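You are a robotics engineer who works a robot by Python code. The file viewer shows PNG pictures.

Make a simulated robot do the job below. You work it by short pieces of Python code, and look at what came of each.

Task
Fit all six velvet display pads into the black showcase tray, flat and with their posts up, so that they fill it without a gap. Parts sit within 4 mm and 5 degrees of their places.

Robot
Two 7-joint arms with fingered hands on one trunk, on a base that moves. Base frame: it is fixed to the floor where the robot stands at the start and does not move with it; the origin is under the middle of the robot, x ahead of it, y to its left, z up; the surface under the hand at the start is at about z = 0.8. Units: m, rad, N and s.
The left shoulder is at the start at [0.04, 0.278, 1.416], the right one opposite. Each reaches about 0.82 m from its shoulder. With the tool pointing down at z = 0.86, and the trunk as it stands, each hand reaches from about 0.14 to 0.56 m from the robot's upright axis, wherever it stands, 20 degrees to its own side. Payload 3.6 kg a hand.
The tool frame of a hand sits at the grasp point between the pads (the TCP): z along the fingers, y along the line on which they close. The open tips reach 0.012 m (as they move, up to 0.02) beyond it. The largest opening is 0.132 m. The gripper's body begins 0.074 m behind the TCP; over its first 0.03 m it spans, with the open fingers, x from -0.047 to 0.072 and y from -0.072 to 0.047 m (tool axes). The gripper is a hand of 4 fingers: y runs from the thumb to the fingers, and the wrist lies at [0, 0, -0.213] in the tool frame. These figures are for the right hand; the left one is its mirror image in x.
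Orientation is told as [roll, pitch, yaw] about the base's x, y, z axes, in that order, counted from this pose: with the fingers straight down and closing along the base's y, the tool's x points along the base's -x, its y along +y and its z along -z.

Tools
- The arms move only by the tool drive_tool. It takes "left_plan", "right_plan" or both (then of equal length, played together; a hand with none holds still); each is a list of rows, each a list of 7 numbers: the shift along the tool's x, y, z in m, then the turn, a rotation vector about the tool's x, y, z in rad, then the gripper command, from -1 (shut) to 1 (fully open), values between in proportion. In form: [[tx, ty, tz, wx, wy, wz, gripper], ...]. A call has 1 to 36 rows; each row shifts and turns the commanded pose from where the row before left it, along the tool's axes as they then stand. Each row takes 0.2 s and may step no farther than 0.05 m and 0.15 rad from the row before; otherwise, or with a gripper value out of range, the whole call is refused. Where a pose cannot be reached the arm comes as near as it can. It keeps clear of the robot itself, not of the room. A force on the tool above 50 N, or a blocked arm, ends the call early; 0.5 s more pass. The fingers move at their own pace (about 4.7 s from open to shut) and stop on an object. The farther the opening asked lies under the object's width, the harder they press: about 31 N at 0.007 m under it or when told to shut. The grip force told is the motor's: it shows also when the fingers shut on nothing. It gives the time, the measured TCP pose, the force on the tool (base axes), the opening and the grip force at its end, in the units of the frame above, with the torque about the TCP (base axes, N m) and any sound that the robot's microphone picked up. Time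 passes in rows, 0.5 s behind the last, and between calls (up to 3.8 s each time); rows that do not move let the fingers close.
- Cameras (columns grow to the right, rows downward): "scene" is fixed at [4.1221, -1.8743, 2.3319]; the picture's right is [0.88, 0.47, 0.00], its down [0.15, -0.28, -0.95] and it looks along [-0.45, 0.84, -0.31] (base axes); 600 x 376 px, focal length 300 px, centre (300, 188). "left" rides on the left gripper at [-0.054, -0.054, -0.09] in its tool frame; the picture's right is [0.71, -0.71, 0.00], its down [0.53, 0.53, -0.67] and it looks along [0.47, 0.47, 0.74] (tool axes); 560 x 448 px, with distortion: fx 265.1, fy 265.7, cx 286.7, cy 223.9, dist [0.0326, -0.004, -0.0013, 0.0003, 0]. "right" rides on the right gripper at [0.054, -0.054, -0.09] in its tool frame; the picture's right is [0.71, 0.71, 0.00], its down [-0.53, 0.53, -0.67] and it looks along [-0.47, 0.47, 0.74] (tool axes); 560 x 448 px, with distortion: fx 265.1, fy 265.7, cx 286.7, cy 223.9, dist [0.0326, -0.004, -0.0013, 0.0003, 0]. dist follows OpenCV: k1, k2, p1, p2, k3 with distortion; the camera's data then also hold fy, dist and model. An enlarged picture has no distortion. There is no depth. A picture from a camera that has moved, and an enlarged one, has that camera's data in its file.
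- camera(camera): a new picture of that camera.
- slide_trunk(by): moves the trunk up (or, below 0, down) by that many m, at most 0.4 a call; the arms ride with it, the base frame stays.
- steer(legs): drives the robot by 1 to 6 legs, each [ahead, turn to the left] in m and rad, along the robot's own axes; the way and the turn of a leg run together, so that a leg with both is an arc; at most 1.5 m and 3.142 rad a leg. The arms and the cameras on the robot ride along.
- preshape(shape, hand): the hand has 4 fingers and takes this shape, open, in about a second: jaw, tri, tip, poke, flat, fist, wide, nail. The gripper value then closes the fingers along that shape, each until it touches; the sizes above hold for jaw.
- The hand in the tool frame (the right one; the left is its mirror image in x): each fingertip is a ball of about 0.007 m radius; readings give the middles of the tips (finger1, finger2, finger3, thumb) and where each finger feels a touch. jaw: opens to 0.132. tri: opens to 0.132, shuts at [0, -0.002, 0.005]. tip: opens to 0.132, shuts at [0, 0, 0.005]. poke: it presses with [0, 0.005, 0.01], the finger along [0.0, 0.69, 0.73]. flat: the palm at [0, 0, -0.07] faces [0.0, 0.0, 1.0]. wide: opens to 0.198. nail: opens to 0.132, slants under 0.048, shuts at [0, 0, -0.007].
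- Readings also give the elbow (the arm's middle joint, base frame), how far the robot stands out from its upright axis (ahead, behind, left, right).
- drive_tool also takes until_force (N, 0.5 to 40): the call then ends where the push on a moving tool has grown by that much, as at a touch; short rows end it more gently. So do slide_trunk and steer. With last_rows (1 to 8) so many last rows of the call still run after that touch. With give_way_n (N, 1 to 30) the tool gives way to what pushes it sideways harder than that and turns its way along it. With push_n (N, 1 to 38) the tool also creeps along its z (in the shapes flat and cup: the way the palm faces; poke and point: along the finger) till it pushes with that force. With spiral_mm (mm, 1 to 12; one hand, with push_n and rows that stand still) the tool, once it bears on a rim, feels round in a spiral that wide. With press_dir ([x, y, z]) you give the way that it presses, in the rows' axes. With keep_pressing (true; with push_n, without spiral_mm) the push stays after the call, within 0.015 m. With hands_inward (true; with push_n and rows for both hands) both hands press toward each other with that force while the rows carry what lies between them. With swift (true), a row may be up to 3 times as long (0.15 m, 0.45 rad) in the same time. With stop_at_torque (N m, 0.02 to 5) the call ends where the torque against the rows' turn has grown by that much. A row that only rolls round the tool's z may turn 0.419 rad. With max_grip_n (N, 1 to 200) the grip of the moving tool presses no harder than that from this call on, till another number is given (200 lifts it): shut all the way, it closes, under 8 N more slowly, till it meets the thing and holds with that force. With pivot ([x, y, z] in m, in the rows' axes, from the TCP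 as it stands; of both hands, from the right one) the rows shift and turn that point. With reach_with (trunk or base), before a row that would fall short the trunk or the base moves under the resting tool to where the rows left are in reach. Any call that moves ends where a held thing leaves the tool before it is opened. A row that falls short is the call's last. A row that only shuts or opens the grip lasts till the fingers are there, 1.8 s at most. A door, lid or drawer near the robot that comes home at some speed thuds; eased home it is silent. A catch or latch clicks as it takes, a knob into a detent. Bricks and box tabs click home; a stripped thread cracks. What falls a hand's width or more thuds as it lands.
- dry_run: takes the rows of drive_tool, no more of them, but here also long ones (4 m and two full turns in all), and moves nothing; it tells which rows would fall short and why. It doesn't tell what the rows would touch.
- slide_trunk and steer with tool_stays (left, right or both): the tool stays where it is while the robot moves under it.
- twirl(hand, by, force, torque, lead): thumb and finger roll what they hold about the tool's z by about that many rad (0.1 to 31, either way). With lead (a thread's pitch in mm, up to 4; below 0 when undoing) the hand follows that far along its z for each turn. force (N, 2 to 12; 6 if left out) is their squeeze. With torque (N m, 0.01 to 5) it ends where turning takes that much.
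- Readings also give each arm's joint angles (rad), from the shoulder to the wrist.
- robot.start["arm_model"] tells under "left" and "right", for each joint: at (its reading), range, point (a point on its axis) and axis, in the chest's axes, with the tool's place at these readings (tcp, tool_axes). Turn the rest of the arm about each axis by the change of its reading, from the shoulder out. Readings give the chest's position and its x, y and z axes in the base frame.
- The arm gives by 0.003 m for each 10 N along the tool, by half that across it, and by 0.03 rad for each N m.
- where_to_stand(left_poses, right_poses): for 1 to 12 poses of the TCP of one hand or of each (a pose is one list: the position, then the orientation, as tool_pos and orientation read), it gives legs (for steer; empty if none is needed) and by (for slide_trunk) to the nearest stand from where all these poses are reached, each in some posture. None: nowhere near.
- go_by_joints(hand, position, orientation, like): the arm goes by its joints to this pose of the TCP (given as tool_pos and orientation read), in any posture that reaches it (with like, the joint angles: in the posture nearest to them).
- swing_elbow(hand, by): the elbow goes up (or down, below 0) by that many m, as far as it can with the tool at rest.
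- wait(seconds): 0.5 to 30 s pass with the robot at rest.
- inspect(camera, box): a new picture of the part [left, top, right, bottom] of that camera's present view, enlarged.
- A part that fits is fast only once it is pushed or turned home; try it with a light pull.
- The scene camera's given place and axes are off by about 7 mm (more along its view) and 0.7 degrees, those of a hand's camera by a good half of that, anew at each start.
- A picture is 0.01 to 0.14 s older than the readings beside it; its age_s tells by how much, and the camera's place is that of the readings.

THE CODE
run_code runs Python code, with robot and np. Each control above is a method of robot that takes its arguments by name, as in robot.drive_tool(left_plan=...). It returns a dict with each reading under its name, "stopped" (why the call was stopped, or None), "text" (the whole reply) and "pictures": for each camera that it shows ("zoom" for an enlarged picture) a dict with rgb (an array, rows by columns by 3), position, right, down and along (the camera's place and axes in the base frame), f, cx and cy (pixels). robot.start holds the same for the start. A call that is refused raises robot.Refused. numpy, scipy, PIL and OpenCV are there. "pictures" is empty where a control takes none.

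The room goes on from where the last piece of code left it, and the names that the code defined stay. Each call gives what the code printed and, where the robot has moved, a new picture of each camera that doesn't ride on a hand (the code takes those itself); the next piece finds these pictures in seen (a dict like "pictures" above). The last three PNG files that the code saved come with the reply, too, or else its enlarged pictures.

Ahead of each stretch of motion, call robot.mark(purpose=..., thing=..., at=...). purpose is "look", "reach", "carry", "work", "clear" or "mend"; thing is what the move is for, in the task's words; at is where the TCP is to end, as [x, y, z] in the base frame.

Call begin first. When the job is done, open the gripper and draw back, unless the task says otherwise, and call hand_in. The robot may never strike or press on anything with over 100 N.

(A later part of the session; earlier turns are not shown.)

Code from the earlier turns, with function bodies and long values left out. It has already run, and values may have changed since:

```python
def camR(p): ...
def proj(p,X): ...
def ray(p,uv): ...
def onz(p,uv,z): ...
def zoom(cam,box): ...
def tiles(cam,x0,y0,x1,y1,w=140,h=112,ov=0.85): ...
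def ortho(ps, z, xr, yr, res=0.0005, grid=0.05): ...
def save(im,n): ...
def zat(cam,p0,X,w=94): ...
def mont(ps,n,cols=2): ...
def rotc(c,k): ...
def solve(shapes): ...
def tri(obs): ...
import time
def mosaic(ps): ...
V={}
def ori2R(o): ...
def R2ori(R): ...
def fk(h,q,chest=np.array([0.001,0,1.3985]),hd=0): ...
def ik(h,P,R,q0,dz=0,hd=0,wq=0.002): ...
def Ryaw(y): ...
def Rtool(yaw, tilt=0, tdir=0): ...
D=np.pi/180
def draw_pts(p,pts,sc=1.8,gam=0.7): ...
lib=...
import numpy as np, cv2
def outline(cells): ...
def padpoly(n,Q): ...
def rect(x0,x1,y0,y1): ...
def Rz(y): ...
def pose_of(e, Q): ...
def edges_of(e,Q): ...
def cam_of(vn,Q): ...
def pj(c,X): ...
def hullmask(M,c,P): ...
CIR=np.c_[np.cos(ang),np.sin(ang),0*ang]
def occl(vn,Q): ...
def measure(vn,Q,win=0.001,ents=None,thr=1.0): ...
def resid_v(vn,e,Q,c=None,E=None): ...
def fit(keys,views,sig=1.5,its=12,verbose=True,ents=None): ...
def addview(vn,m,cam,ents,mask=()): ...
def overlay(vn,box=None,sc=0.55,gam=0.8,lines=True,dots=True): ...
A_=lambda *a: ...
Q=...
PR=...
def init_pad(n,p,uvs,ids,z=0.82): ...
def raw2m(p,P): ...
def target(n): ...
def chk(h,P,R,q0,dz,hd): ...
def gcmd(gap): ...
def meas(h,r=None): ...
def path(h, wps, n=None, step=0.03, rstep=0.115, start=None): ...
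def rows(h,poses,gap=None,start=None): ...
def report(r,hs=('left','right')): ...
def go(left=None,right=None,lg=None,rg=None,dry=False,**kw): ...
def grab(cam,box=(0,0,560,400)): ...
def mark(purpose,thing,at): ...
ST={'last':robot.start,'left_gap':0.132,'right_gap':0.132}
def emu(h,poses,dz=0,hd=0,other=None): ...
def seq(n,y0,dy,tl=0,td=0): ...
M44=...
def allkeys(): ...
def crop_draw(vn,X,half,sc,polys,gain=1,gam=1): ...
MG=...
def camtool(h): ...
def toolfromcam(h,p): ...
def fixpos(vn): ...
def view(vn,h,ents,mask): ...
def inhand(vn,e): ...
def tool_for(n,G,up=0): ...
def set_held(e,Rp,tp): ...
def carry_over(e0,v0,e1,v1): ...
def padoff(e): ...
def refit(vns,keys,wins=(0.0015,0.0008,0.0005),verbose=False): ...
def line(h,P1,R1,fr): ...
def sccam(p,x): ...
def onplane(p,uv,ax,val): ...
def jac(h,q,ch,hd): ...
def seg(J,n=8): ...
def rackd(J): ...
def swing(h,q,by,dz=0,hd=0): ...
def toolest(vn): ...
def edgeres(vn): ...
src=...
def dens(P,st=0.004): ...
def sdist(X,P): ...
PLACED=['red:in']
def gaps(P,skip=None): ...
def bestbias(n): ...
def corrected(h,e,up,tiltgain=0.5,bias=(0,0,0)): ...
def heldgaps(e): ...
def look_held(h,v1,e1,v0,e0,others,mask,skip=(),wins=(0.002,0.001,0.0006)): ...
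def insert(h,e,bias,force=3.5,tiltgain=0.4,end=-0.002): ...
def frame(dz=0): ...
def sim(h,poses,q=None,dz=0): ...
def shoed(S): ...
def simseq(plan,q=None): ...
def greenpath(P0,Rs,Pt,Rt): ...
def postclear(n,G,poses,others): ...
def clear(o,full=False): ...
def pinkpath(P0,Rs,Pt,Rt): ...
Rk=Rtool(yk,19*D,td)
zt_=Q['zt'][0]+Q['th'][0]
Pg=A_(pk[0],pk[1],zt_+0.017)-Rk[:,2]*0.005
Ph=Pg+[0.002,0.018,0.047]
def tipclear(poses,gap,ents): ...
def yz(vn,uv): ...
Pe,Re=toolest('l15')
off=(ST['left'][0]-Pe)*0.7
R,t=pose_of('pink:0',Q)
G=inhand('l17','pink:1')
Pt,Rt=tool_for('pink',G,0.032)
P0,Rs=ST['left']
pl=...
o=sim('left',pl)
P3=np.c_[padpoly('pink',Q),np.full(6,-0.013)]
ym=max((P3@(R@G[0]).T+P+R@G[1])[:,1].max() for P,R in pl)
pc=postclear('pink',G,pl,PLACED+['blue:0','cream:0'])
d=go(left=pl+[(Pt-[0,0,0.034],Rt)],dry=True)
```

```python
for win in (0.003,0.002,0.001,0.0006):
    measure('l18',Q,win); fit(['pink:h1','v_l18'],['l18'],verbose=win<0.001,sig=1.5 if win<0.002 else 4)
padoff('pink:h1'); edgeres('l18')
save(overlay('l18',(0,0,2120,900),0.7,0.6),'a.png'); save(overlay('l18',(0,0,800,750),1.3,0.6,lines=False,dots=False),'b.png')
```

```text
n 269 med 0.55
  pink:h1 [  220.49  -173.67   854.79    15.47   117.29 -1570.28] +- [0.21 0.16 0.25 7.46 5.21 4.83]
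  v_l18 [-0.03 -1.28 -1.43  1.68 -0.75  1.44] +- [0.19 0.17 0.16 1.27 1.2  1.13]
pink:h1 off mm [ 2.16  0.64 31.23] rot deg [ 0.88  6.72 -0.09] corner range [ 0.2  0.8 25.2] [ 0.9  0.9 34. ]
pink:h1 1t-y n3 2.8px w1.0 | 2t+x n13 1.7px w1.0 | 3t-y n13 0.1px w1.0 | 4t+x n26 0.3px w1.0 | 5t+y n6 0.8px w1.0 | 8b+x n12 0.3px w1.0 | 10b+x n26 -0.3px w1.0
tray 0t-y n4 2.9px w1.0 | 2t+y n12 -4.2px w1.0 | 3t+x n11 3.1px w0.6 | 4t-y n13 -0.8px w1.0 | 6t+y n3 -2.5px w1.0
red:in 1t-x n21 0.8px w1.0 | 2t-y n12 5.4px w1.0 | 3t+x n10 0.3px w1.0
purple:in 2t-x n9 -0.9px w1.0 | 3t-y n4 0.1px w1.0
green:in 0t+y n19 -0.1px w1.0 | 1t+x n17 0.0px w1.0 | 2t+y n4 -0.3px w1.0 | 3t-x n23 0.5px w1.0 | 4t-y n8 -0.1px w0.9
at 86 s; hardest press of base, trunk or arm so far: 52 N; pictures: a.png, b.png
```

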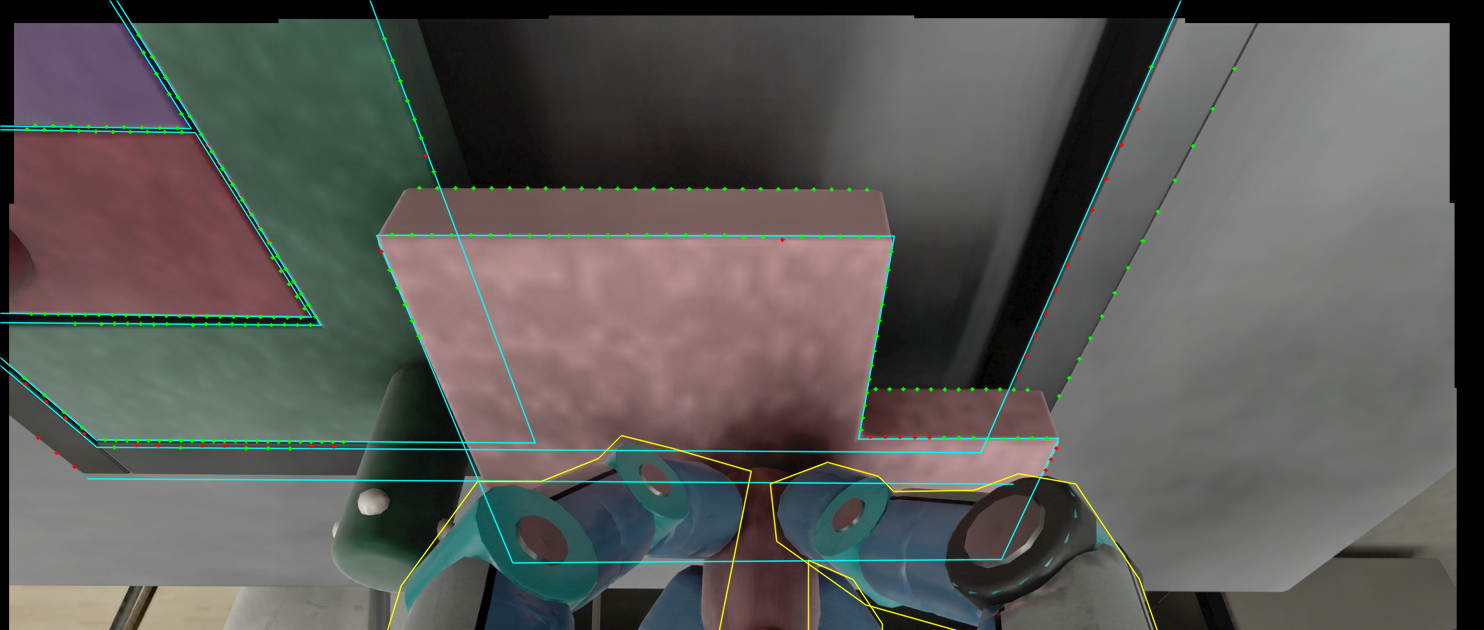

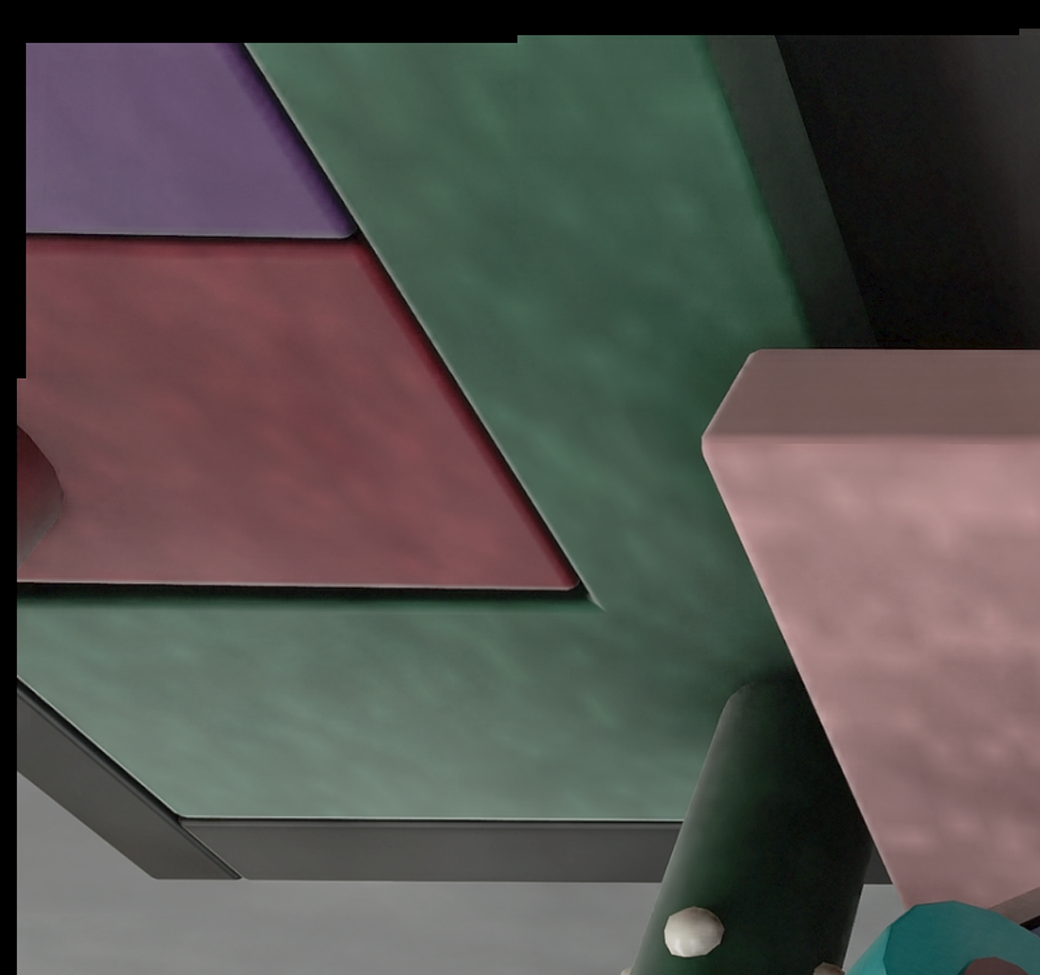

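```python
Q['bv']=A_(0.0009,0.0007,0.0007); PR['bv']=(Q['bv'].copy(),0.0003)
def eff_edges(e,c,E=None):
    A,B,K=E or edges_of(e,Q); K=np.array(K); z=pose_of(e,Q)[0][:,2]
    d=B-A; d=d/np.linalg.norm(d,axis=1)[:,None]; n=np.cross(d,z); s=np.where(K=='bot',-1.,1.)[:,None]
    b=np.where(K=='plate',Q['bv'][2],Q['bv'][1] if e.startswith('tray') else Q['bv'][0])[:,None]
    to=c['position']-A; m=np.cross(d,to); m/=np.linalg.norm(m,axis=1)[:,None]; m*=np.sign((m*(n+s*z)).sum(1))[:,None]
    sil=((n*to).sum(1)<0)^(K=='bot')
    sh=np.where(sil[:,None],b*(m-n-s*z),-0.29*b*(n+s*z))
    return A+sh,B+sh,list(K),sil
def resid_v(vn,e,Q,c=None,E=None):
    o=V[vn]['obs'][e]
    if not len(o): return np.zeros(0)
    c=c or cam_of(vn,Q); A,B,K,sil=eff_edges(e,c,E); k=o[:,0].astype(int)
    a=(A[k]-c['position'])@c['R'].T; b=(B[k]-c['position'])@c['R'].T
    n=np.cross(a,b); n/=np.linalg.norm(n[:,:2],axis=1)[:,None]
    return (n[:,0]*(o[:,1]-c['cx'])+n[:,1]*(o[:,2]-c['cy'])+n[:,2]*c['f'])*o[:,3]
src=src.replace("A,B,K=edges_of(e,Q); rows=[]","A,B,K,sil=eff_edges(e,c); rows=[]").replace("min(1,g[i]/1.5)]","min(1,g[i]/1.5)*(min(1,dist/0.15) if sil[k] else min(1,dist/0.45))]")
exec(src); open('measure2.py','w').write(src)
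fsrc=lib[lib.index('def fit'):lib.index('def addview')].replace("return k=='zt' or","return k in('zt','bv') or"); exec(fsrc)
t=time.time()
V['r11']['ents']=['tray']
for win in (0.0008,0.0006):
    for vn in V: measure(vn,Q,win)
    fit(allkeys()+['fl','bv'],[v for v in V if v!='l18'],its=7,verbose=['zt','c','g','fl','th','ab','w','hr','pl','bv','tray','cam_left','f_left'] if win<0.0007 else False)
print(time.time()-t)
for e in PLACED+['green:h3']: padoff(e)
Q['v_l18']*=0; carry_over('pink:1','l17','pink:h1','l18'); Q['pink:h1'][4]+=0.05
for win in (0.003,0.002,0.0015,0.001,0.0006):
    measure('l18',Q,win); fit(['pink:h1','v_l18'],['l18'],verbose=win<0.001,sig=1.5 if win<0.001 else 4)
padoff('pink:h1'); edgeres('l18')
save(overlay('l18',(0,0,2120,900),0.7,0.6),'a.png')
```

```text
n 8478 med 0.26
  tray [ 286.04 -123.03    0.31] +- [0.23 0.23 1.23]
  zt [798.24] +- [0.81]
  th [13.37] +- [0.13]
  c [33.91] +- [0.05]
  g [0.64] +- [0.04]
  ab [ 85.52 102.4 ] +- [0.12 0.13]
  w [11.84] +- [0.13]
  hr [25.44] +- [0.18]
  pl [51.7  85.19 33.51 25.43] +- [0.15 0.16 0.16 0.24]
  cam_left [-1.18 -2.57  0.53  2.8  -3.76 -0.94] +- [0.24 0.63 0.66 0.74 0.99 0.92]
  f_left [0.69] +- [1.22]
  fl [12.09] +- [0.22]
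  bv [0.68 0.79 0.64] +- [0.17 0.26 0.28]
9.258419513702393
red:in off mm [ 0.63 -0.71  0.  ] rot deg [ 0.    0.   -0.42] corner range [ 0.3 -1.3  0. ] [ 0.8 -0.6  0. ]
purple:in off mm [-1.1  -0.65  0.  ] rot deg [ 0.    0.   -0.68] corner range [-1.7 -1.3  0. ] [-0.5 -0.1  0. ]
green:in off mm [ 0.32 -0.34  0.  ] rot deg [0.   0.   0.04] corner range [ 0.3 -0.3  0. ] [ 0.3 -0.3  0. ]
green:h3 off mm [-0.66  0.04 -0.06] rot deg [0.41 0.05 0.06] corner range [-0.8  0.1 -0.3] [-0.7  0.2  0.6]
n 271 med 0.38
  pink:h1 [  220.1   -173.49   854.35     2.45   102.19 -1564.  ] +- [ 0.29  0.2   0.41  9.6  13.1   5.21]
  v_l18 [-0.28 -1.36 -0.71  1.35 -0.73  0.99] +- [0.23 0.21 0.22 1.34 1.29 1.26]
pink:h1 off mm [ 1.87  0.44 30.66] rot deg [0.16 5.85 0.37] corner range [-0.1  0.4 25.6] [ 0.9  0.8 32.6]
pink:h1 1t-y n3 0.4px w0.8 | 2t+x n13 2.2px w0.3 | 3t-y n13 -0.0px w0.7 | 4t+x n26 2.0px w0.2 | 5t+y n6 0.2px w0.6 | 8b+x n12 0.2px w0.8 | 10b+x n26 -0.2px w0.6
tray 0t-y n3 3.8px w0.3 | 2t+y n12 -3.7px w0.3 | 3t+x n11 4.4px w0.3 | 4t-y n13 -0.4px w0.8 | 6t+y n3 -3.1px w1.0
red:in 1t-x n21 0.4px w0.9 | 2t-y n13 2.0px w0.3 | 3t+x n10 7.0px w0.2
purple:in 2t-x n10 -5.4px w0.7 | 3t-y n5 -2.1px w0.2
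green:in 0t+y n18 0.1px w0.7 | 1t+x n19 -0.5px w0.3 | 2t+y n4 -0.6px w1.0 | 3t-x n23 0.6px w1.0 | 4t-y n7 -0.4px w0.2
at 86 s; hardest press of base, trunk or arm so far: 52 N; pictures: a.png
```

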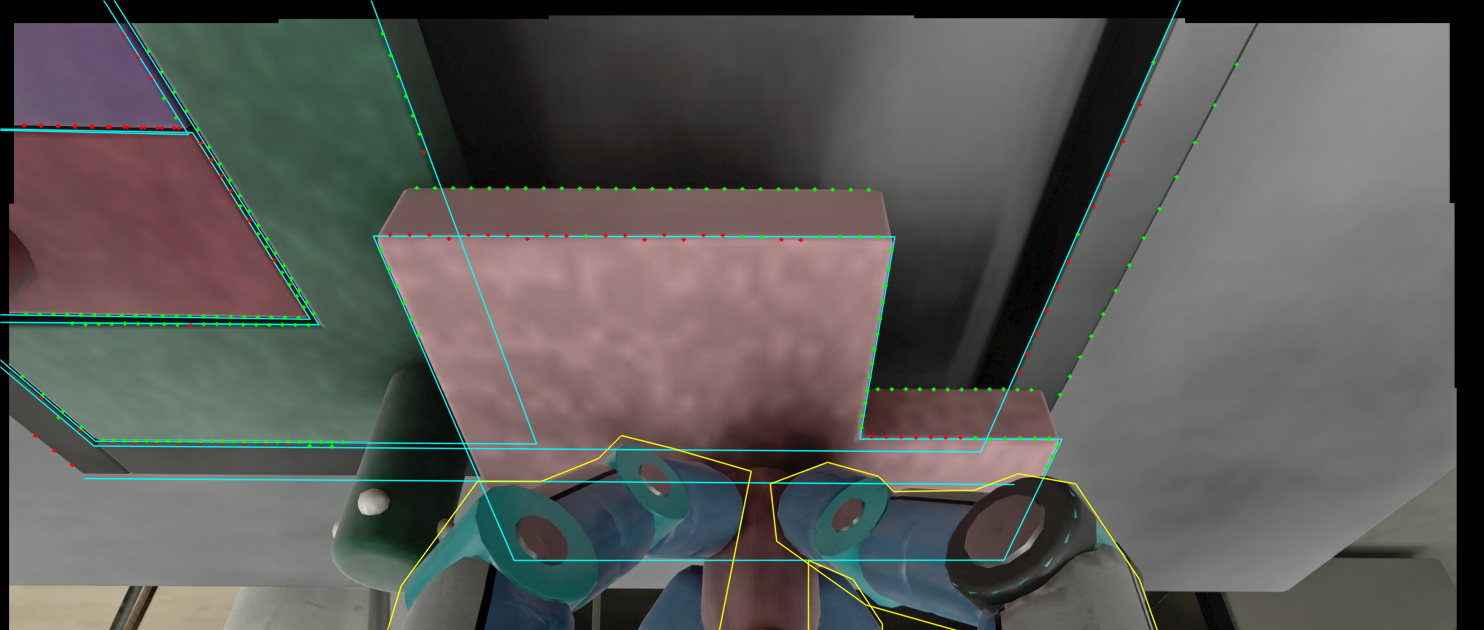

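```python
def epoch(k):
    for i,e in enumerate(PLACED):
        n=e.split(':')[0]+':in'+str(k); Q[n]=Q[e].copy(); PR[n]=(Q[n].copy(),A_(.001,.001,.01)); PLACED[i]=n
Q['green:in']=A_(*Q['green:h3'][[0,1,5]]); epoch(2)
V['l18']['ents']=['pink:h1','tray']+PLACED
for win in (0.002,0.001):
    measure('l18',Q,win,['tray']); fit(['v_l18'],['l18'],verbose=False,sig=4,ents=['tray'])
print(Q['v_l18'])
for win in (0.002,0.001,0.0006):
    measure('l18',Q,win); fit(['pink:h1','v_l18']+PLACED,['l18'],verbose=win<0.001,sig=1.5 if win<0.002 else 4)
for e in PLACED+['pink:h1']: padoff(e)
edgeres('l18')
im=overlay('l18',(0,0,2120,1200),0.7,0.6); save(im,'a.png')
ims=[]
for vn,e in (('l17','pink:1'),('l18','pink:h1')):
    R,t=pose_of(e,Q); ims.append(crop_draw(vn,t+R[:,2]*0.028,270,1,[(CIR*rr+[0,0,h])@R.T+t for rr,h in ((.01,0),(.01,.034),(.0045,.051))],1.3,0.7))
mont(ims,'b.png')
```

```text
[-0.0004 -0.0006 -0.      0.0005 -0.0003  0.0001]
n 286 med 0.22
  pink:h1 [  219.36  -173.32   854.76     2.81   103.34 -1563.37] +- [ 0.38  0.25  0.44  9.61 13.11  5.23]
  v_l18 [-0.51 -0.74 -0.27  0.64 -0.24  0.43] +- [0.3  0.27 0.34 1.38 1.32 1.29]
  red:in2 [ 251.52  -39.61 3134.87] +- [0.27 0.46 6.04]
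  purple:in2 [  318.34   -73.02 -1580.72] +- [0.27 0.69 8.54]
  green:in2 [ 217.08 -105.93 3142.91] +- [0.32 0.32 4.4 ]
red:in2 off mm [-0.58 -1.35  0.  ] rot deg [ 0.   0.  -0.4] corner range [-0.9 -1.9  0. ] [-0.5 -1.2  0. ]
purple:in2 off mm [-1.6  -0.87  0.  ] rot deg [ 0.    0.   -0.59] corner range [-2.1 -1.4  0. ] [-1.1 -0.4  0. ]
green:in2 off mm [-1.13  0.16  0.  ] rot deg [0.   0.   0.06] corner range [-1.2  0.1  0. ] [-1.1  0.2  0. ]
pink:h1 off mm [ 1.13  0.6  31.06] rot deg [0.18 5.92 0.41] corner range [-0.9  0.5 25.9] [ 0.2  1.  33. ]
pink:h1 1t-y n3 0.5px w0.8 | 2t+x n13 2.2px w0.3 | 3t-y n13 -0.0px w0.7 | 4t+x n26 2.1px w0.2 | 5t+y n6 0.3px w0.6 | 8b+x n12 0.2px w0.8 | 10b+x n26 -0.2px w0.6
tray 0t-y n3 0.7px w0.3 | 2t+y n12 -4.0px w0.3 | 3t+x n11 2.3px w0.4 | 4t-y n13 -0.2px w0.8 | 6t+y n3 0.0px w1.0 | 7t-x n12 0.0px w1.0
red:in2 1t-x n21 0.2px w0.9 | 2t-y n13 1.0px w0.3 | 3t+x n10 2.5px w0.2
purple:in2 2t-x n10 0.1px w0.7 | 3t-y n4 1.2px w0.2
green:in2 0t+y n19 -0.1px w0.7 | 1t+x n22 1.1px w0.3 | 2t+y n4 0.5px w1.0 | 3t-x n23 0.1px w1.0 | 4t-y n7 0.8px w0.2
at 86 s; hardest press of base, trunk or arm so far: 52 N; pictures: a.png, b.png
```

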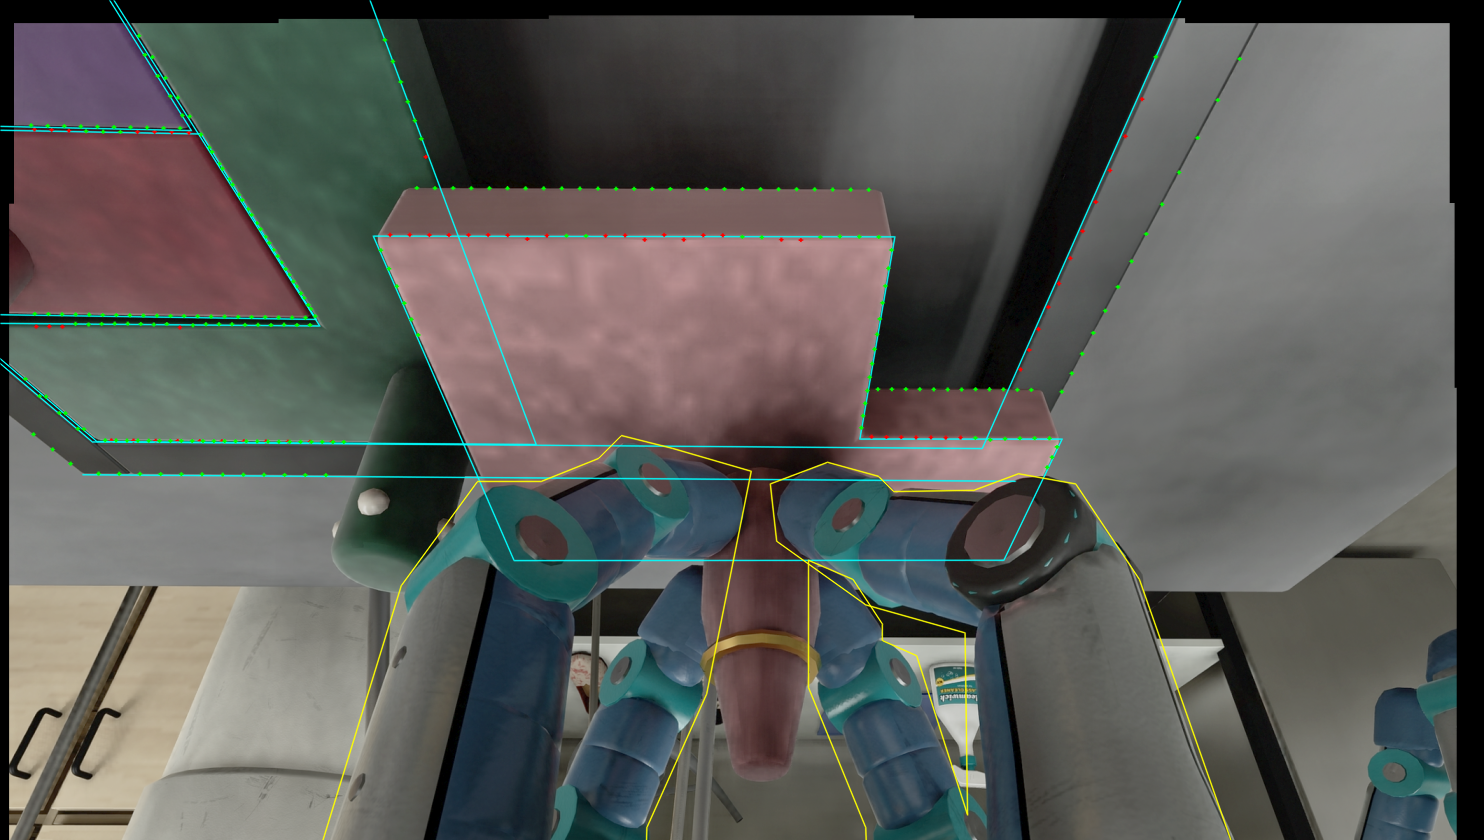

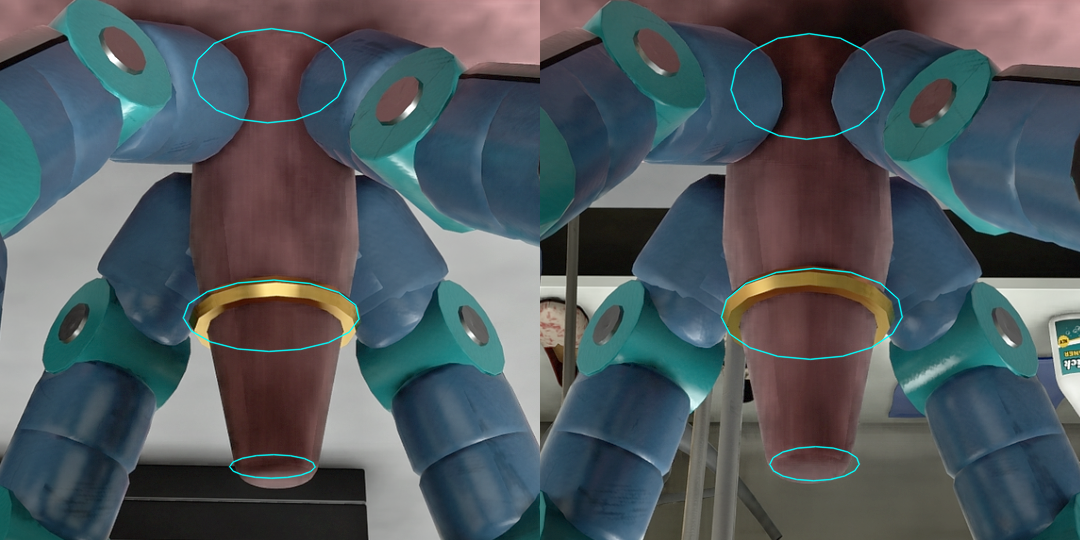

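```python
bias=bestbias('pink')
P1,R1=corrected('left','pink:h1',0.0175,1.0,bias)
r=go(left=path('left',[(P1,R1)],n=4),until_force=3)
def look2(v1,e1,v0,e0,skip=(),wins=(0.002,0.001,0.0006),tp=0.03):
    view(v1,'left',[e1,'tray']+PLACED,MG); V[v1]['skip']=set(skip); carry_over(e0,v0,e1,v1); oth=['tray']+PLACED
    for win in wins:
        measure(v1,Q,win,oth); fit(['v_'+v1],[v1],verbose=False,sig=1.5 if win<0.002 else 4,ents=oth); carry_over(e0,v0,e1,v1)
    PR[e1]=(Q[e1].copy(),A_(.003,.003,.002,tp,tp,.05))
    refit([v1],[e1],wins=(0.0015,0.001,0.0006),verbose=True); print(' moved in hand',np.round((Q[e1]-PR[e1][0])*1000,1)); padoff(e1); heldgaps(e1); edgeres(v1)
look2('l19','pink:h2','l18','pink:h1')
save(overlay('l19',(0,0,2120,1200),0.7,0.6),'a.png')
```

```text
bias [0. 0. 0.] {'wall': 1.3, 'plate': 69.3, 'red:in2': 33.73, 'purple:in2': 33.09, 'green:in2': 1.43}
pink:h1 off mm [ 1.13  0.6  31.06] rot deg [0.18 5.92 0.41] corner range [-0.9  0.5 25.9] [ 0.2  1.  33. ]
t 87.5 stopped None chest [0.0047, 0.0171, 1.2881] base [0.001, 0.0164, -0.398]
left pos [ 0.2178 -0.1759  0.8642] err mm [ 0.6 -1.5  0.5] rot err deg [ 0.1  -0.06  0.22] F [0.4, 1.2, -0.1] T [0.03, 0.04, 0.0] gap 0.0161 grip 13.8 
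  q [1.274, 0.012, -1.67, 1.367, -1.672, 1.098, 1.22] elbow [0.3743, 0.0694, 1.181]
  > left_touch: [[-0.0098, 0.0001, 0.0063], [-0.0005, 0.0106, 0.0042], [0.01, 0.0002, 0.0038], [-0.0002, -0.0099, 0.0051]]
  > left joints allow a turn about the tool's z of: [4.189, -1.745]
  > hardest press of base, trunk or arm so far: 52 N
  > stops so far: 1
n 277 med 0.25
  pink:h2 [  217.67  -174.81   842.5      2.95     1.79 -1570.85] +- [ 0.23  0.18  0.36  8.15 11.44  4.54]
  v_l19 [-1.23 -0.75  0.3   0.97 -0.14  0.35] +- [0.22 0.19 0.19 1.31 1.28 1.2 ]
 moved in hand [-0.  -0.  -0.  -0.4  2.2  0.4]
pink:h2 off mm [-0.56 -0.89 18.81] rot deg [ 0.17  0.1  -0.02] corner range [-0.6 -0.9 18.6] [-0.6 -0.8 19. ]
 gaps {'wall': 0.45, 'plate': 69.86, 'red:in2': 34.6, 'purple:in2': 33.68, 'green:in2': 2.27}
pink:h2 1t-y n3 0.5px w0.8 | 2t+x n13 2.4px w0.3 | 3t-y n13 -0.0px w0.7 | 4t+x n26 1.4px w0.2 | 5t+y n10 0.2px w0.7 | 8b+x n13 0.0px w0.8 | 10b+x n26 -0.3px w0.6
tray 0t-y n2 0.1px w0.3 | 2t+y n10 -4.2px w0.2 | 3t+x n10 2.3px w0.3 | 4t-y n12 -0.0px w0.8 | 6t+y n2 0.9px w1.0 | 7t-x n11 0.2px w1.0
red:in2 1t-x n20 0.2px w0.8 | 2t-y n13 1.1px w0.3 | 3t+x n9 2.8px w0.2
purple:in2 2t-x n8 -0.3px w0.7 | 3t-y n6 2.1px w0.2
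green:in2 0t+y n20 -0.2px w0.7 | 1t+x n21 1.2px w0.3 | 2t+y n2 1.1px w1.0 | 3t-x n21 0.2px w1.0 | 4t-y n6 2.1px w0.2
at 88 s; hardest press of base, trunk or arm so far: 52 N; pictures: scene, a.png
```

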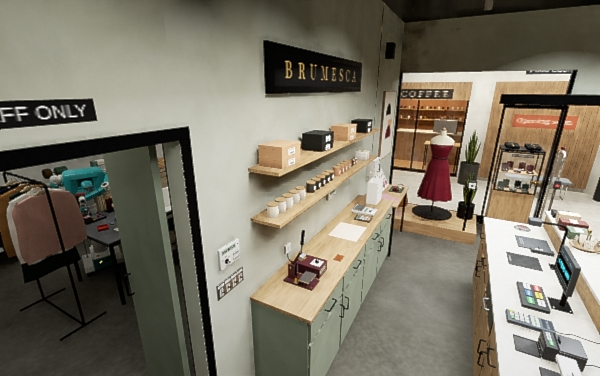

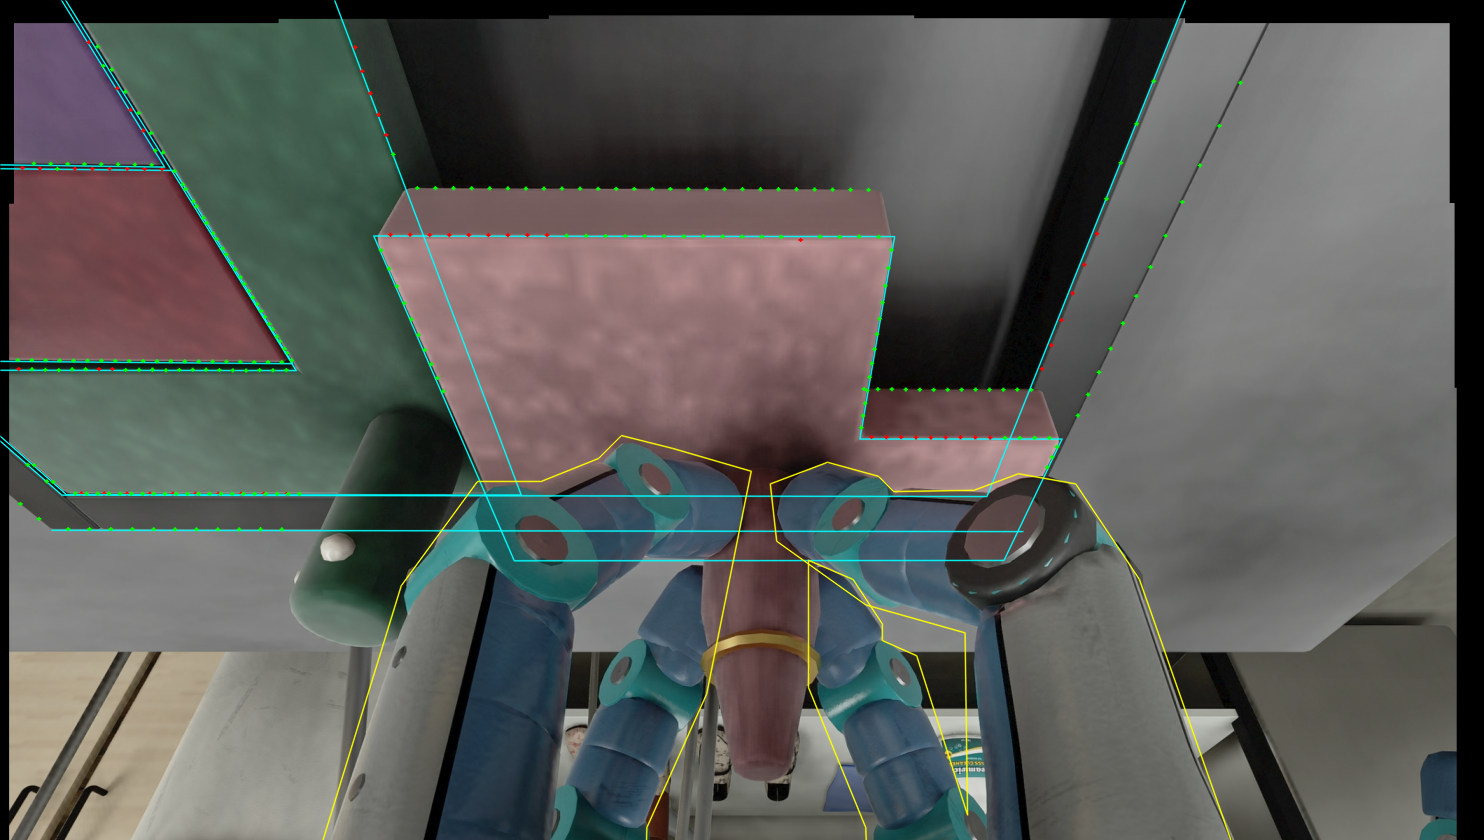

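```python
r=insert('left','pink:h2',A_(0.0002,-0.0001,0))
look2('l20','pink:h3','l19','pink:h2',skip=[('pink:h3',k) for k in (6,7,11)])
save(overlay('l20',(0,0,2120,1200),0.7,0.6,lines=False),'a.png')
```

```text
pink:h2 off mm [-0.56 -0.89 18.81] rot deg [ 0.17  0.1  -0.02] corner range [-0.6 -0.9 18.6] [-0.6 -0.8 19. ]
t 89.9 stopped stopped in row 8 (left hand): the force on the tool changed by as much as was asked; the commanded pose now lies on the row's line, as far along as the tool got chest [0.0047, 0.0171, 1.2881] base [0.001, 0.0164, -0.398]
left pos [ 0.2185 -0.175   0.8438] err mm [0. 0. 0.] rot err deg [0. 0. 0.] F [0.1, -1.6, 2.0] T [0.02, 0.02, -0.01] gap 0.0162 grip 13.7 
  q [1.241, -0.005, -1.691, 1.314, -1.682, 1.077, 1.189] elbow [0.3665, 0.0713, 1.1708]
  > left_touch: [[-0.0096, 0.0007, 0.0066], [-0.0002, 0.0101, 0.0039], [0.0098, -0.0006, 0.004], [-0.0002, -0.01, 0.0052]]
  > left joints allow a turn about the tool's z of: [4.189, -1.92]
  > hardest press of base, trunk or arm so far: 52 N
  > stops so far: 1
  > stopped in row 8 (left hand): the force on the tool changed by as much as was asked; the commanded pose now lies on the row's line, as far along as the tool got
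n 287 med 0.31
  pink:h3 [  219.14  -174.06   823.8      6.24     6.5  -1569.27] +- [ 0.25  0.18  0.31  6.66 10.54  4.24]
  v_l20 [-1.18 -0.4  -1.2   0.84 -0.67  0.6 ] +- [0.21 0.18 0.2  1.3  1.38 1.18]
 moved in hand [-0.2  0.   0.   2.   5.5  1. ]
pink:h3 off mm [ 0.91 -0.14  0.11] rot deg [0.36 0.37 0.07] corner range [ 0.8 -0.1 -0.3] [0.9 0.  0.5]
 gaps {'wall': 1.23, 'plate': 68.5, 'red:in2': 33.73, 'purple:in2': 32.33, 'green:in2': 1.49}
pink:h3 1t-y n3 -0.1px w0.8 | 2t+x n13 2.7px w0.3 | 3t-y n13 0.1px w0.7 | 4t+x n26 1.9px w0.2 | 5t+y n17 0.1px w0.7 | 8b+x n12 -0.3px w0.8 | 10b+x n26 -0.1px w0.6
tray 2t+y n13 -4.3px w0.2 | 3t+x n10 2.3px w0.3 | 4t-y n14 -0.4px w0.7 | 7t-x n11 0.5px w1.0
red:in2 1t-x n16 0.4px w0.8 | 2t-y n13 1.3px w0.2 | 3t+x n5 3.2px w0.2
purple:in2 2t-x n5 -0.0px w0.6 | 3t-y n5 2.2px w0.2
green:in2 0t+y n20 -0.3px w0.7 | 1t+x n17 1.9px w0.3 | 3t-x n22 0.1px w1.0 | 4t-y n26 -0.1px w0.2
at 90 s; hardest press of base, trunk or arm so far: 52 N; pictures: scene, a.png
```

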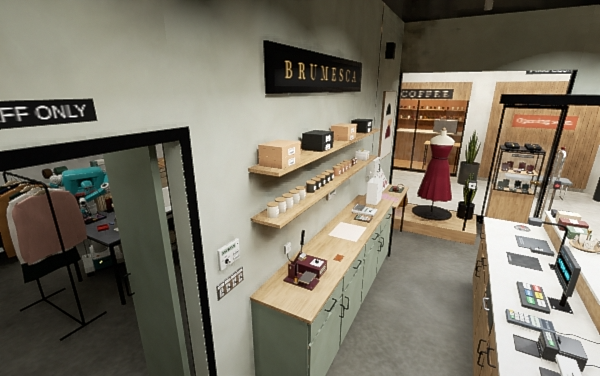

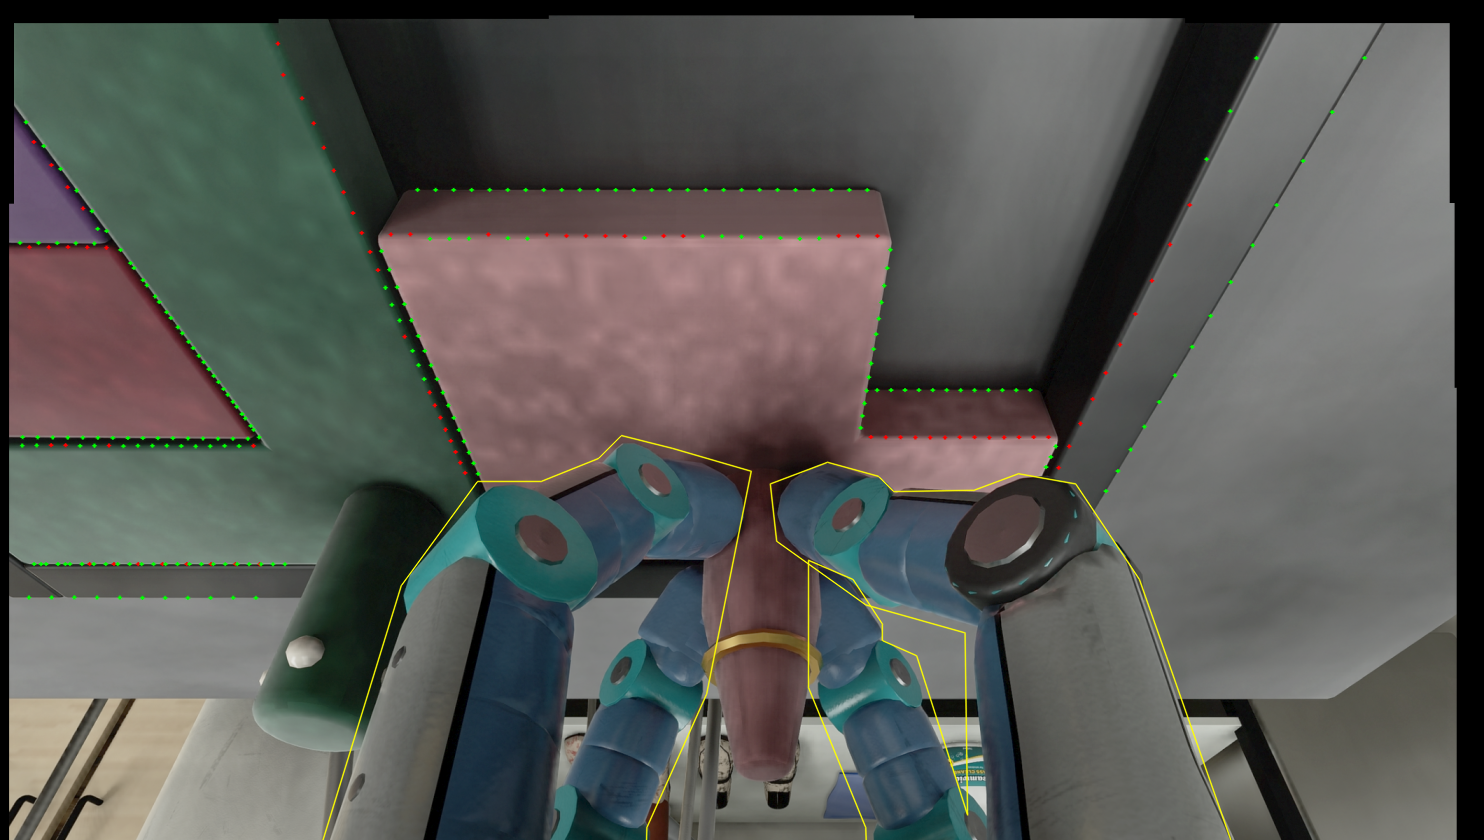

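```python
P0,Rs=ST['left']; P1=P0+[-0.0016,0.0002,0]
mark('work','pink velvet display pad',P1)
r=go(left=line('left',P1,Rs,[0.5,1]),until_force=4)
if r['stopped']: ST['left']=(P1,Rs)
look2('l21','pink:h4','l20','pink:h3',skip=[('pink:h4',k) for k in (6,7,11)])
pb=Q['blue:0']; P0,Rs=ST['left']
for tl in (0,5,8):
    Rb=Rtool(pb[2],tl*D,150*D); Pg=A_(pb[0],pb[1],zt_+0.016)-Rb[:,2]*0.005
    pl=path('left',[(P0+[0.004,0,0.06],Rs),(A_(0.40,-0.15,0.92),Rtool(28*D,5*D,0)),(Pg+[-0.025,-0.012,0.068],Rb),(Pg+[0,0,0.046],Rb)],step=0.032)
    dn=path('left',[(Pg,Rb)],start=pl[-1]); o=sim('left',pl+dn); print(tl,o[-1][0],o[-1][2],clear(o)); go(left=pl+dn,dry=True)
```

```text
t 90.8 stopped None chest [0.0048, 0.0171, 1.2881] base [0.001, 0.0164, -0.398]
left pos [ 0.2185 -0.1737  0.8433] err mm [ 2.2 -0.4 -0.5] rot err deg [ 0.25 -0.1   0.2 ] F [0.8, -0.3, 0.9] T [-0.01, 0.01, -0.02] gap 0.0162 grip 13.9 
  q [1.241, -0.007, -1.693, 1.316, -1.684, 1.077, 1.192] elbow [0.3665, 0.0713, 1.1708]
  > left_touch: [[-0.0098, 0.0002, 0.0061], [0.0001, 0.0106, 0.0045], [0.0094, 0.0002, 0.0046], [-0.0005, -0.0101, 0.0055]]
  > left joints allow a turn about the tool's z of: [4.189, -1.92]
  > hardest press of base, trunk or arm so far: 52 N
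  > stops so far: 1
n 267 med 0.29
  pink:h4 [  218.41  -173.7    824.12     6.21     4.13 -1569.5 ] +- [ 0.25  0.18  0.31  6.71 10.61  4.23]
  v_l21 [-0.65  0.27 -0.91  0.2  -0.34  0.23] +- [0.22 0.18 0.2  1.31 1.35 1.19]
 moved in hand [ 0.1  0.   0.1  1.2 -2.9 -1. ]
pink:h4 off mm [0.18 0.22 0.43] rot deg [0.36 0.24 0.06] corner range [0.1 0.3 0. ] [0.2 0.4 0.8]
 gaps {'wall': 1.45, 'plate': 69.19, 'red:in2': 33.38, 'purple:in2': 33.01, 'green:in2': 1.14}
pink:h4 1t-y n3 -0.0px w0.8 | 2t+x n13 2.4px w0.3 | 3t-y n13 0.1px w0.7 | 4t+x n26 1.7px w0.2 | 5t+y n17 0.1px w0.7 | 8b+x n12 -0.2px w0.8 | 10b+x n26 -0.2px w0.6
tray 2t+y n12 -4.5px w0.2 | 3t+x n10 2.3px w0.3 | 4t-y n13 -0.5px w0.7 | 7t-x n11 0.2px w1.0
red:in2 1t-x n16 0.4px w0.8 | 2t-y n13 1.1px w0.2 | 3t+x n5 2.9px w0.2
purple:in2 2t-x n4 0.2px w0.6 | 3t-y n5 2.2px w0.2
green:in2 0t+y n19 -0.1px w0.7 | 1t+x n17 2.1px w0.3 | 2t+y n1 0.2px w1.0 | 3t-x n22 0.0px w1.0 | 4t-y n9 1.7px w0.2
0 [ 1.1922  0.1456 -1.5402  0.2399 -1.4456  1.1249 -0.7505] 0.021073008392877107 [0.076 0.081 0.208 0.199 0.185 0.248]
left hand would fall short: row 19, 20, 21, 22 (row 19: the arm is stretched; short by 0.006 m and 0.0 rad; the last pose is in reach with the trunk moved by -0.05 m; with reach_with the robot looks for a place from which the rows are in reach)
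left fingertips at the last pose, as now bent (base frame): [[0.642, -0.043, 0.827], [0.626, -0.031, 0.827], [0.614, -0.047, 0.827], [0.629, -0.059, 0.827]]
5 [ 1.1801  0.1439 -1.5254  0.2454 -1.4878  1.0302 -0.7352] 0.0038502737520053573 [0.073 0.077 0.196 0.194 0.184 0.248]
every row is in reach
left fingertips at the last pose, as now bent (base frame): [[0.642, -0.044, 0.828], [0.626, -0.031, 0.827], [0.614, -0.047, 0.826], [0.63, -0.059, 0.828]]
8 [ 1.1745  0.2545 -1.5607  0.4815 -1.5547  0.9583 -0.5773] 4.7770942969833875e-05 [0.08  0.079 0.186 0.19  0.184 0.248]
every row is in reach
left fingertips at the last pose, as now bent (base frame): [[0.642, -0.044, 0.829], [0.626, -0.031, 0.826], [0.614, -0.047, 0.826], [0.63, -0.059, 0.829]]
at 91 s; hardest press of base, trunk or arm so far: 52 N; pictures: scene, 1061_zoom.png, 1062_zoom.png, 1063_zoom.png
```

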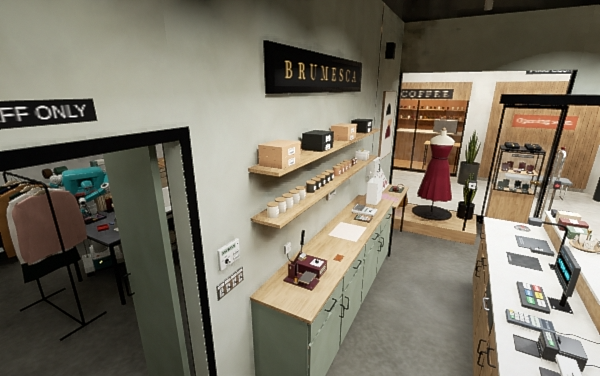

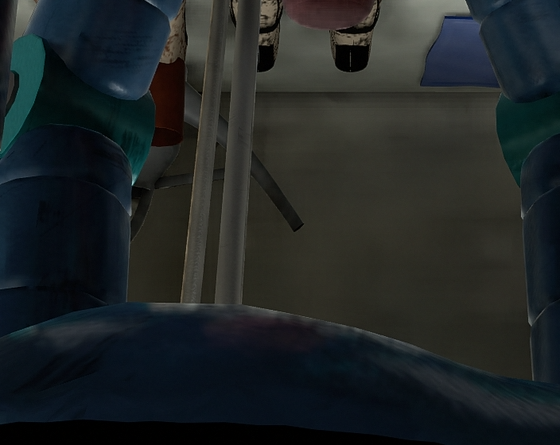

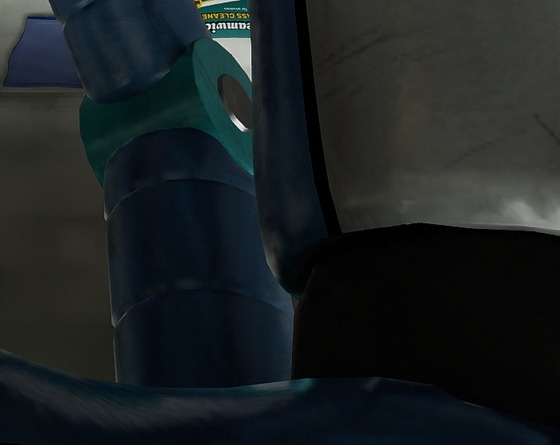

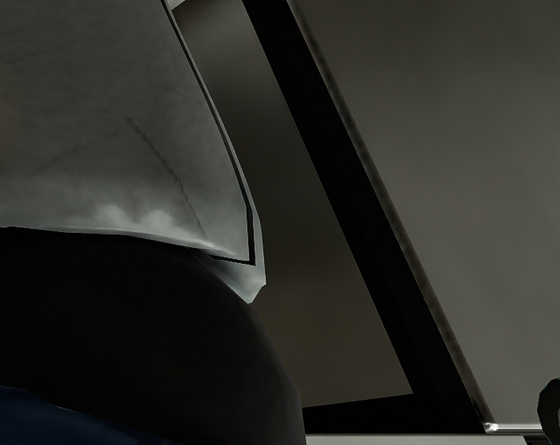

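```python
Q['pink:in2']=A_(*Q['pink:h4'][[0,1,5]]); PLACED.append('pink:in2')
Rb=Rtool(pb[2],9*D,150*D); Pg=A_(pb[0],pb[1],zt_+0.016)-Rb[:,2]*0.005
pl=path('left',[(P0+[0.003,0,0.06],Rs),(A_(0.40,-0.15,0.92),Rtool(28*D,4*D,0)),(Pg+[-0.025,-0.012,0.068],Rb),(Pg+[0,0,0.046],Rb)],step=0.032)
dn=path('left',[(Pg,Rb)],start=pl[-1])
Gb=(Rb.T@Rz(pb[2]),Rb.T@(pose_of('blue:0',Q)[1]-Pg)); Pt,Rt=tool_for('blue',Gb,0)
bk=path('left',[(Pg+[0,0,0.04],Rb),(A_(0.45,-0.14,0.92),Rz(45*D)@Rb),(Pt+[0,0,0.05],Rt),(Pt,Rt)],start=dn[-1],n=9)
o=sim('left',pl+dn+bk); tc=tipclear([ST['left']]+pl,0.043,PLACED+['blue:0']); print(len(pl),clear(o),tc)
d=go(left=pl+dn+bk,dry=True)
if 'every row' in d['text'] and min(tc)>0.005 and clear(o).min()>0.05:
    mark('clear','pink velvet display pad',P0+[0.003,0,0.06])
    r=go(left=[ST['left']],lg=0.044)
    mark('reach','blue velvet display pad',Pg)
    r=go(left=pl)
    view('l22','left',['blue:0','cream:0','tray'],M44); refit(['l22'],['blue:0'],wins=(0.002,0.001,0.0006),verbose=True)
    save(overlay('l22'),'a.png')
```

```text
18 [0.082 0.08  0.182 0.188 0.184 0.199] [0.008, 0.008, 0.013, 0.023, 0.027, 0.033, 0.057, 0.062, 0.07, 0.089, 0.111, 0.114, 0.087, 0.061, 0.043, 0.034, 0.021, 0.016]
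every row is in reach
left fingertips at the last pose, as now bent (base frame): [[0.321, -0.16, 0.841], [0.307, -0.174, 0.838], [0.321, -0.188, 0.838], [0.335, -0.174, 0.841]]
t 92.0 stopped None chest [0.0047, 0.0171, 1.2881] base [0.001, 0.0164, -0.398]
left pos [ 0.2184 -0.1746  0.8425] err mm [ 2.1 -1.3 -1.3] rot err deg [ 0.17 -0.02  0.2 ] F [0.0, -0.6, 0.1] T [0.01, -0.01, 0.0] gap 0.0435 grip 0.0 
  q [1.239, -0.009, -1.695, 1.314, -1.686, 1.075, 1.194] elbow [0.3654, 0.0728, 1.1719]
  > left_mean force: [0.54, 0.14, 0.79]
  > right_mean force: [-0.04, -0.24, 0.11]
  > left joints allow a turn about the tool's z of: [4.189, -1.92]
  > hardest press of base, trunk or arm so far: 52 N
  > stops so far: 1
t 96.0 stopped None chest [0.0049, 0.0171, 1.2881] base [0.001, 0.0164, -0.398]
left pos [ 0.6291 -0.0452  0.8799] err mm [2.6 0.7 1.5] rot err deg [ 0.15 -0.06  0.41] F [-0.5, 0.5, -0.1] T [-0.01, 0.01, 0.0] gap 0.044 grip 0.1 
  q [1.26, 0.438, -1.588, 0.824, -1.604, 0.995, -0.374] elbow [0.4411, 0.1808, 1.2124]
  > left joints allow a turn about the tool's z of: [2.618, -3.316]
  > hardest press of base, trunk or arm so far: 52 N
  > stops so far: 1
n 154 med 0.35
  blue:0 [625.61 -46.94 113.98] +- [0.3  0.43 3.77]
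  v_l22 [ 0.97  0.91  0.42 -0.71  1.8   0.42] +- [0.47 0.36 0.36 1.28 1.1  0.93]
at 96 s; hardest press of base, trunk or arm so far: 52 N; pictures: scene, a.png
```

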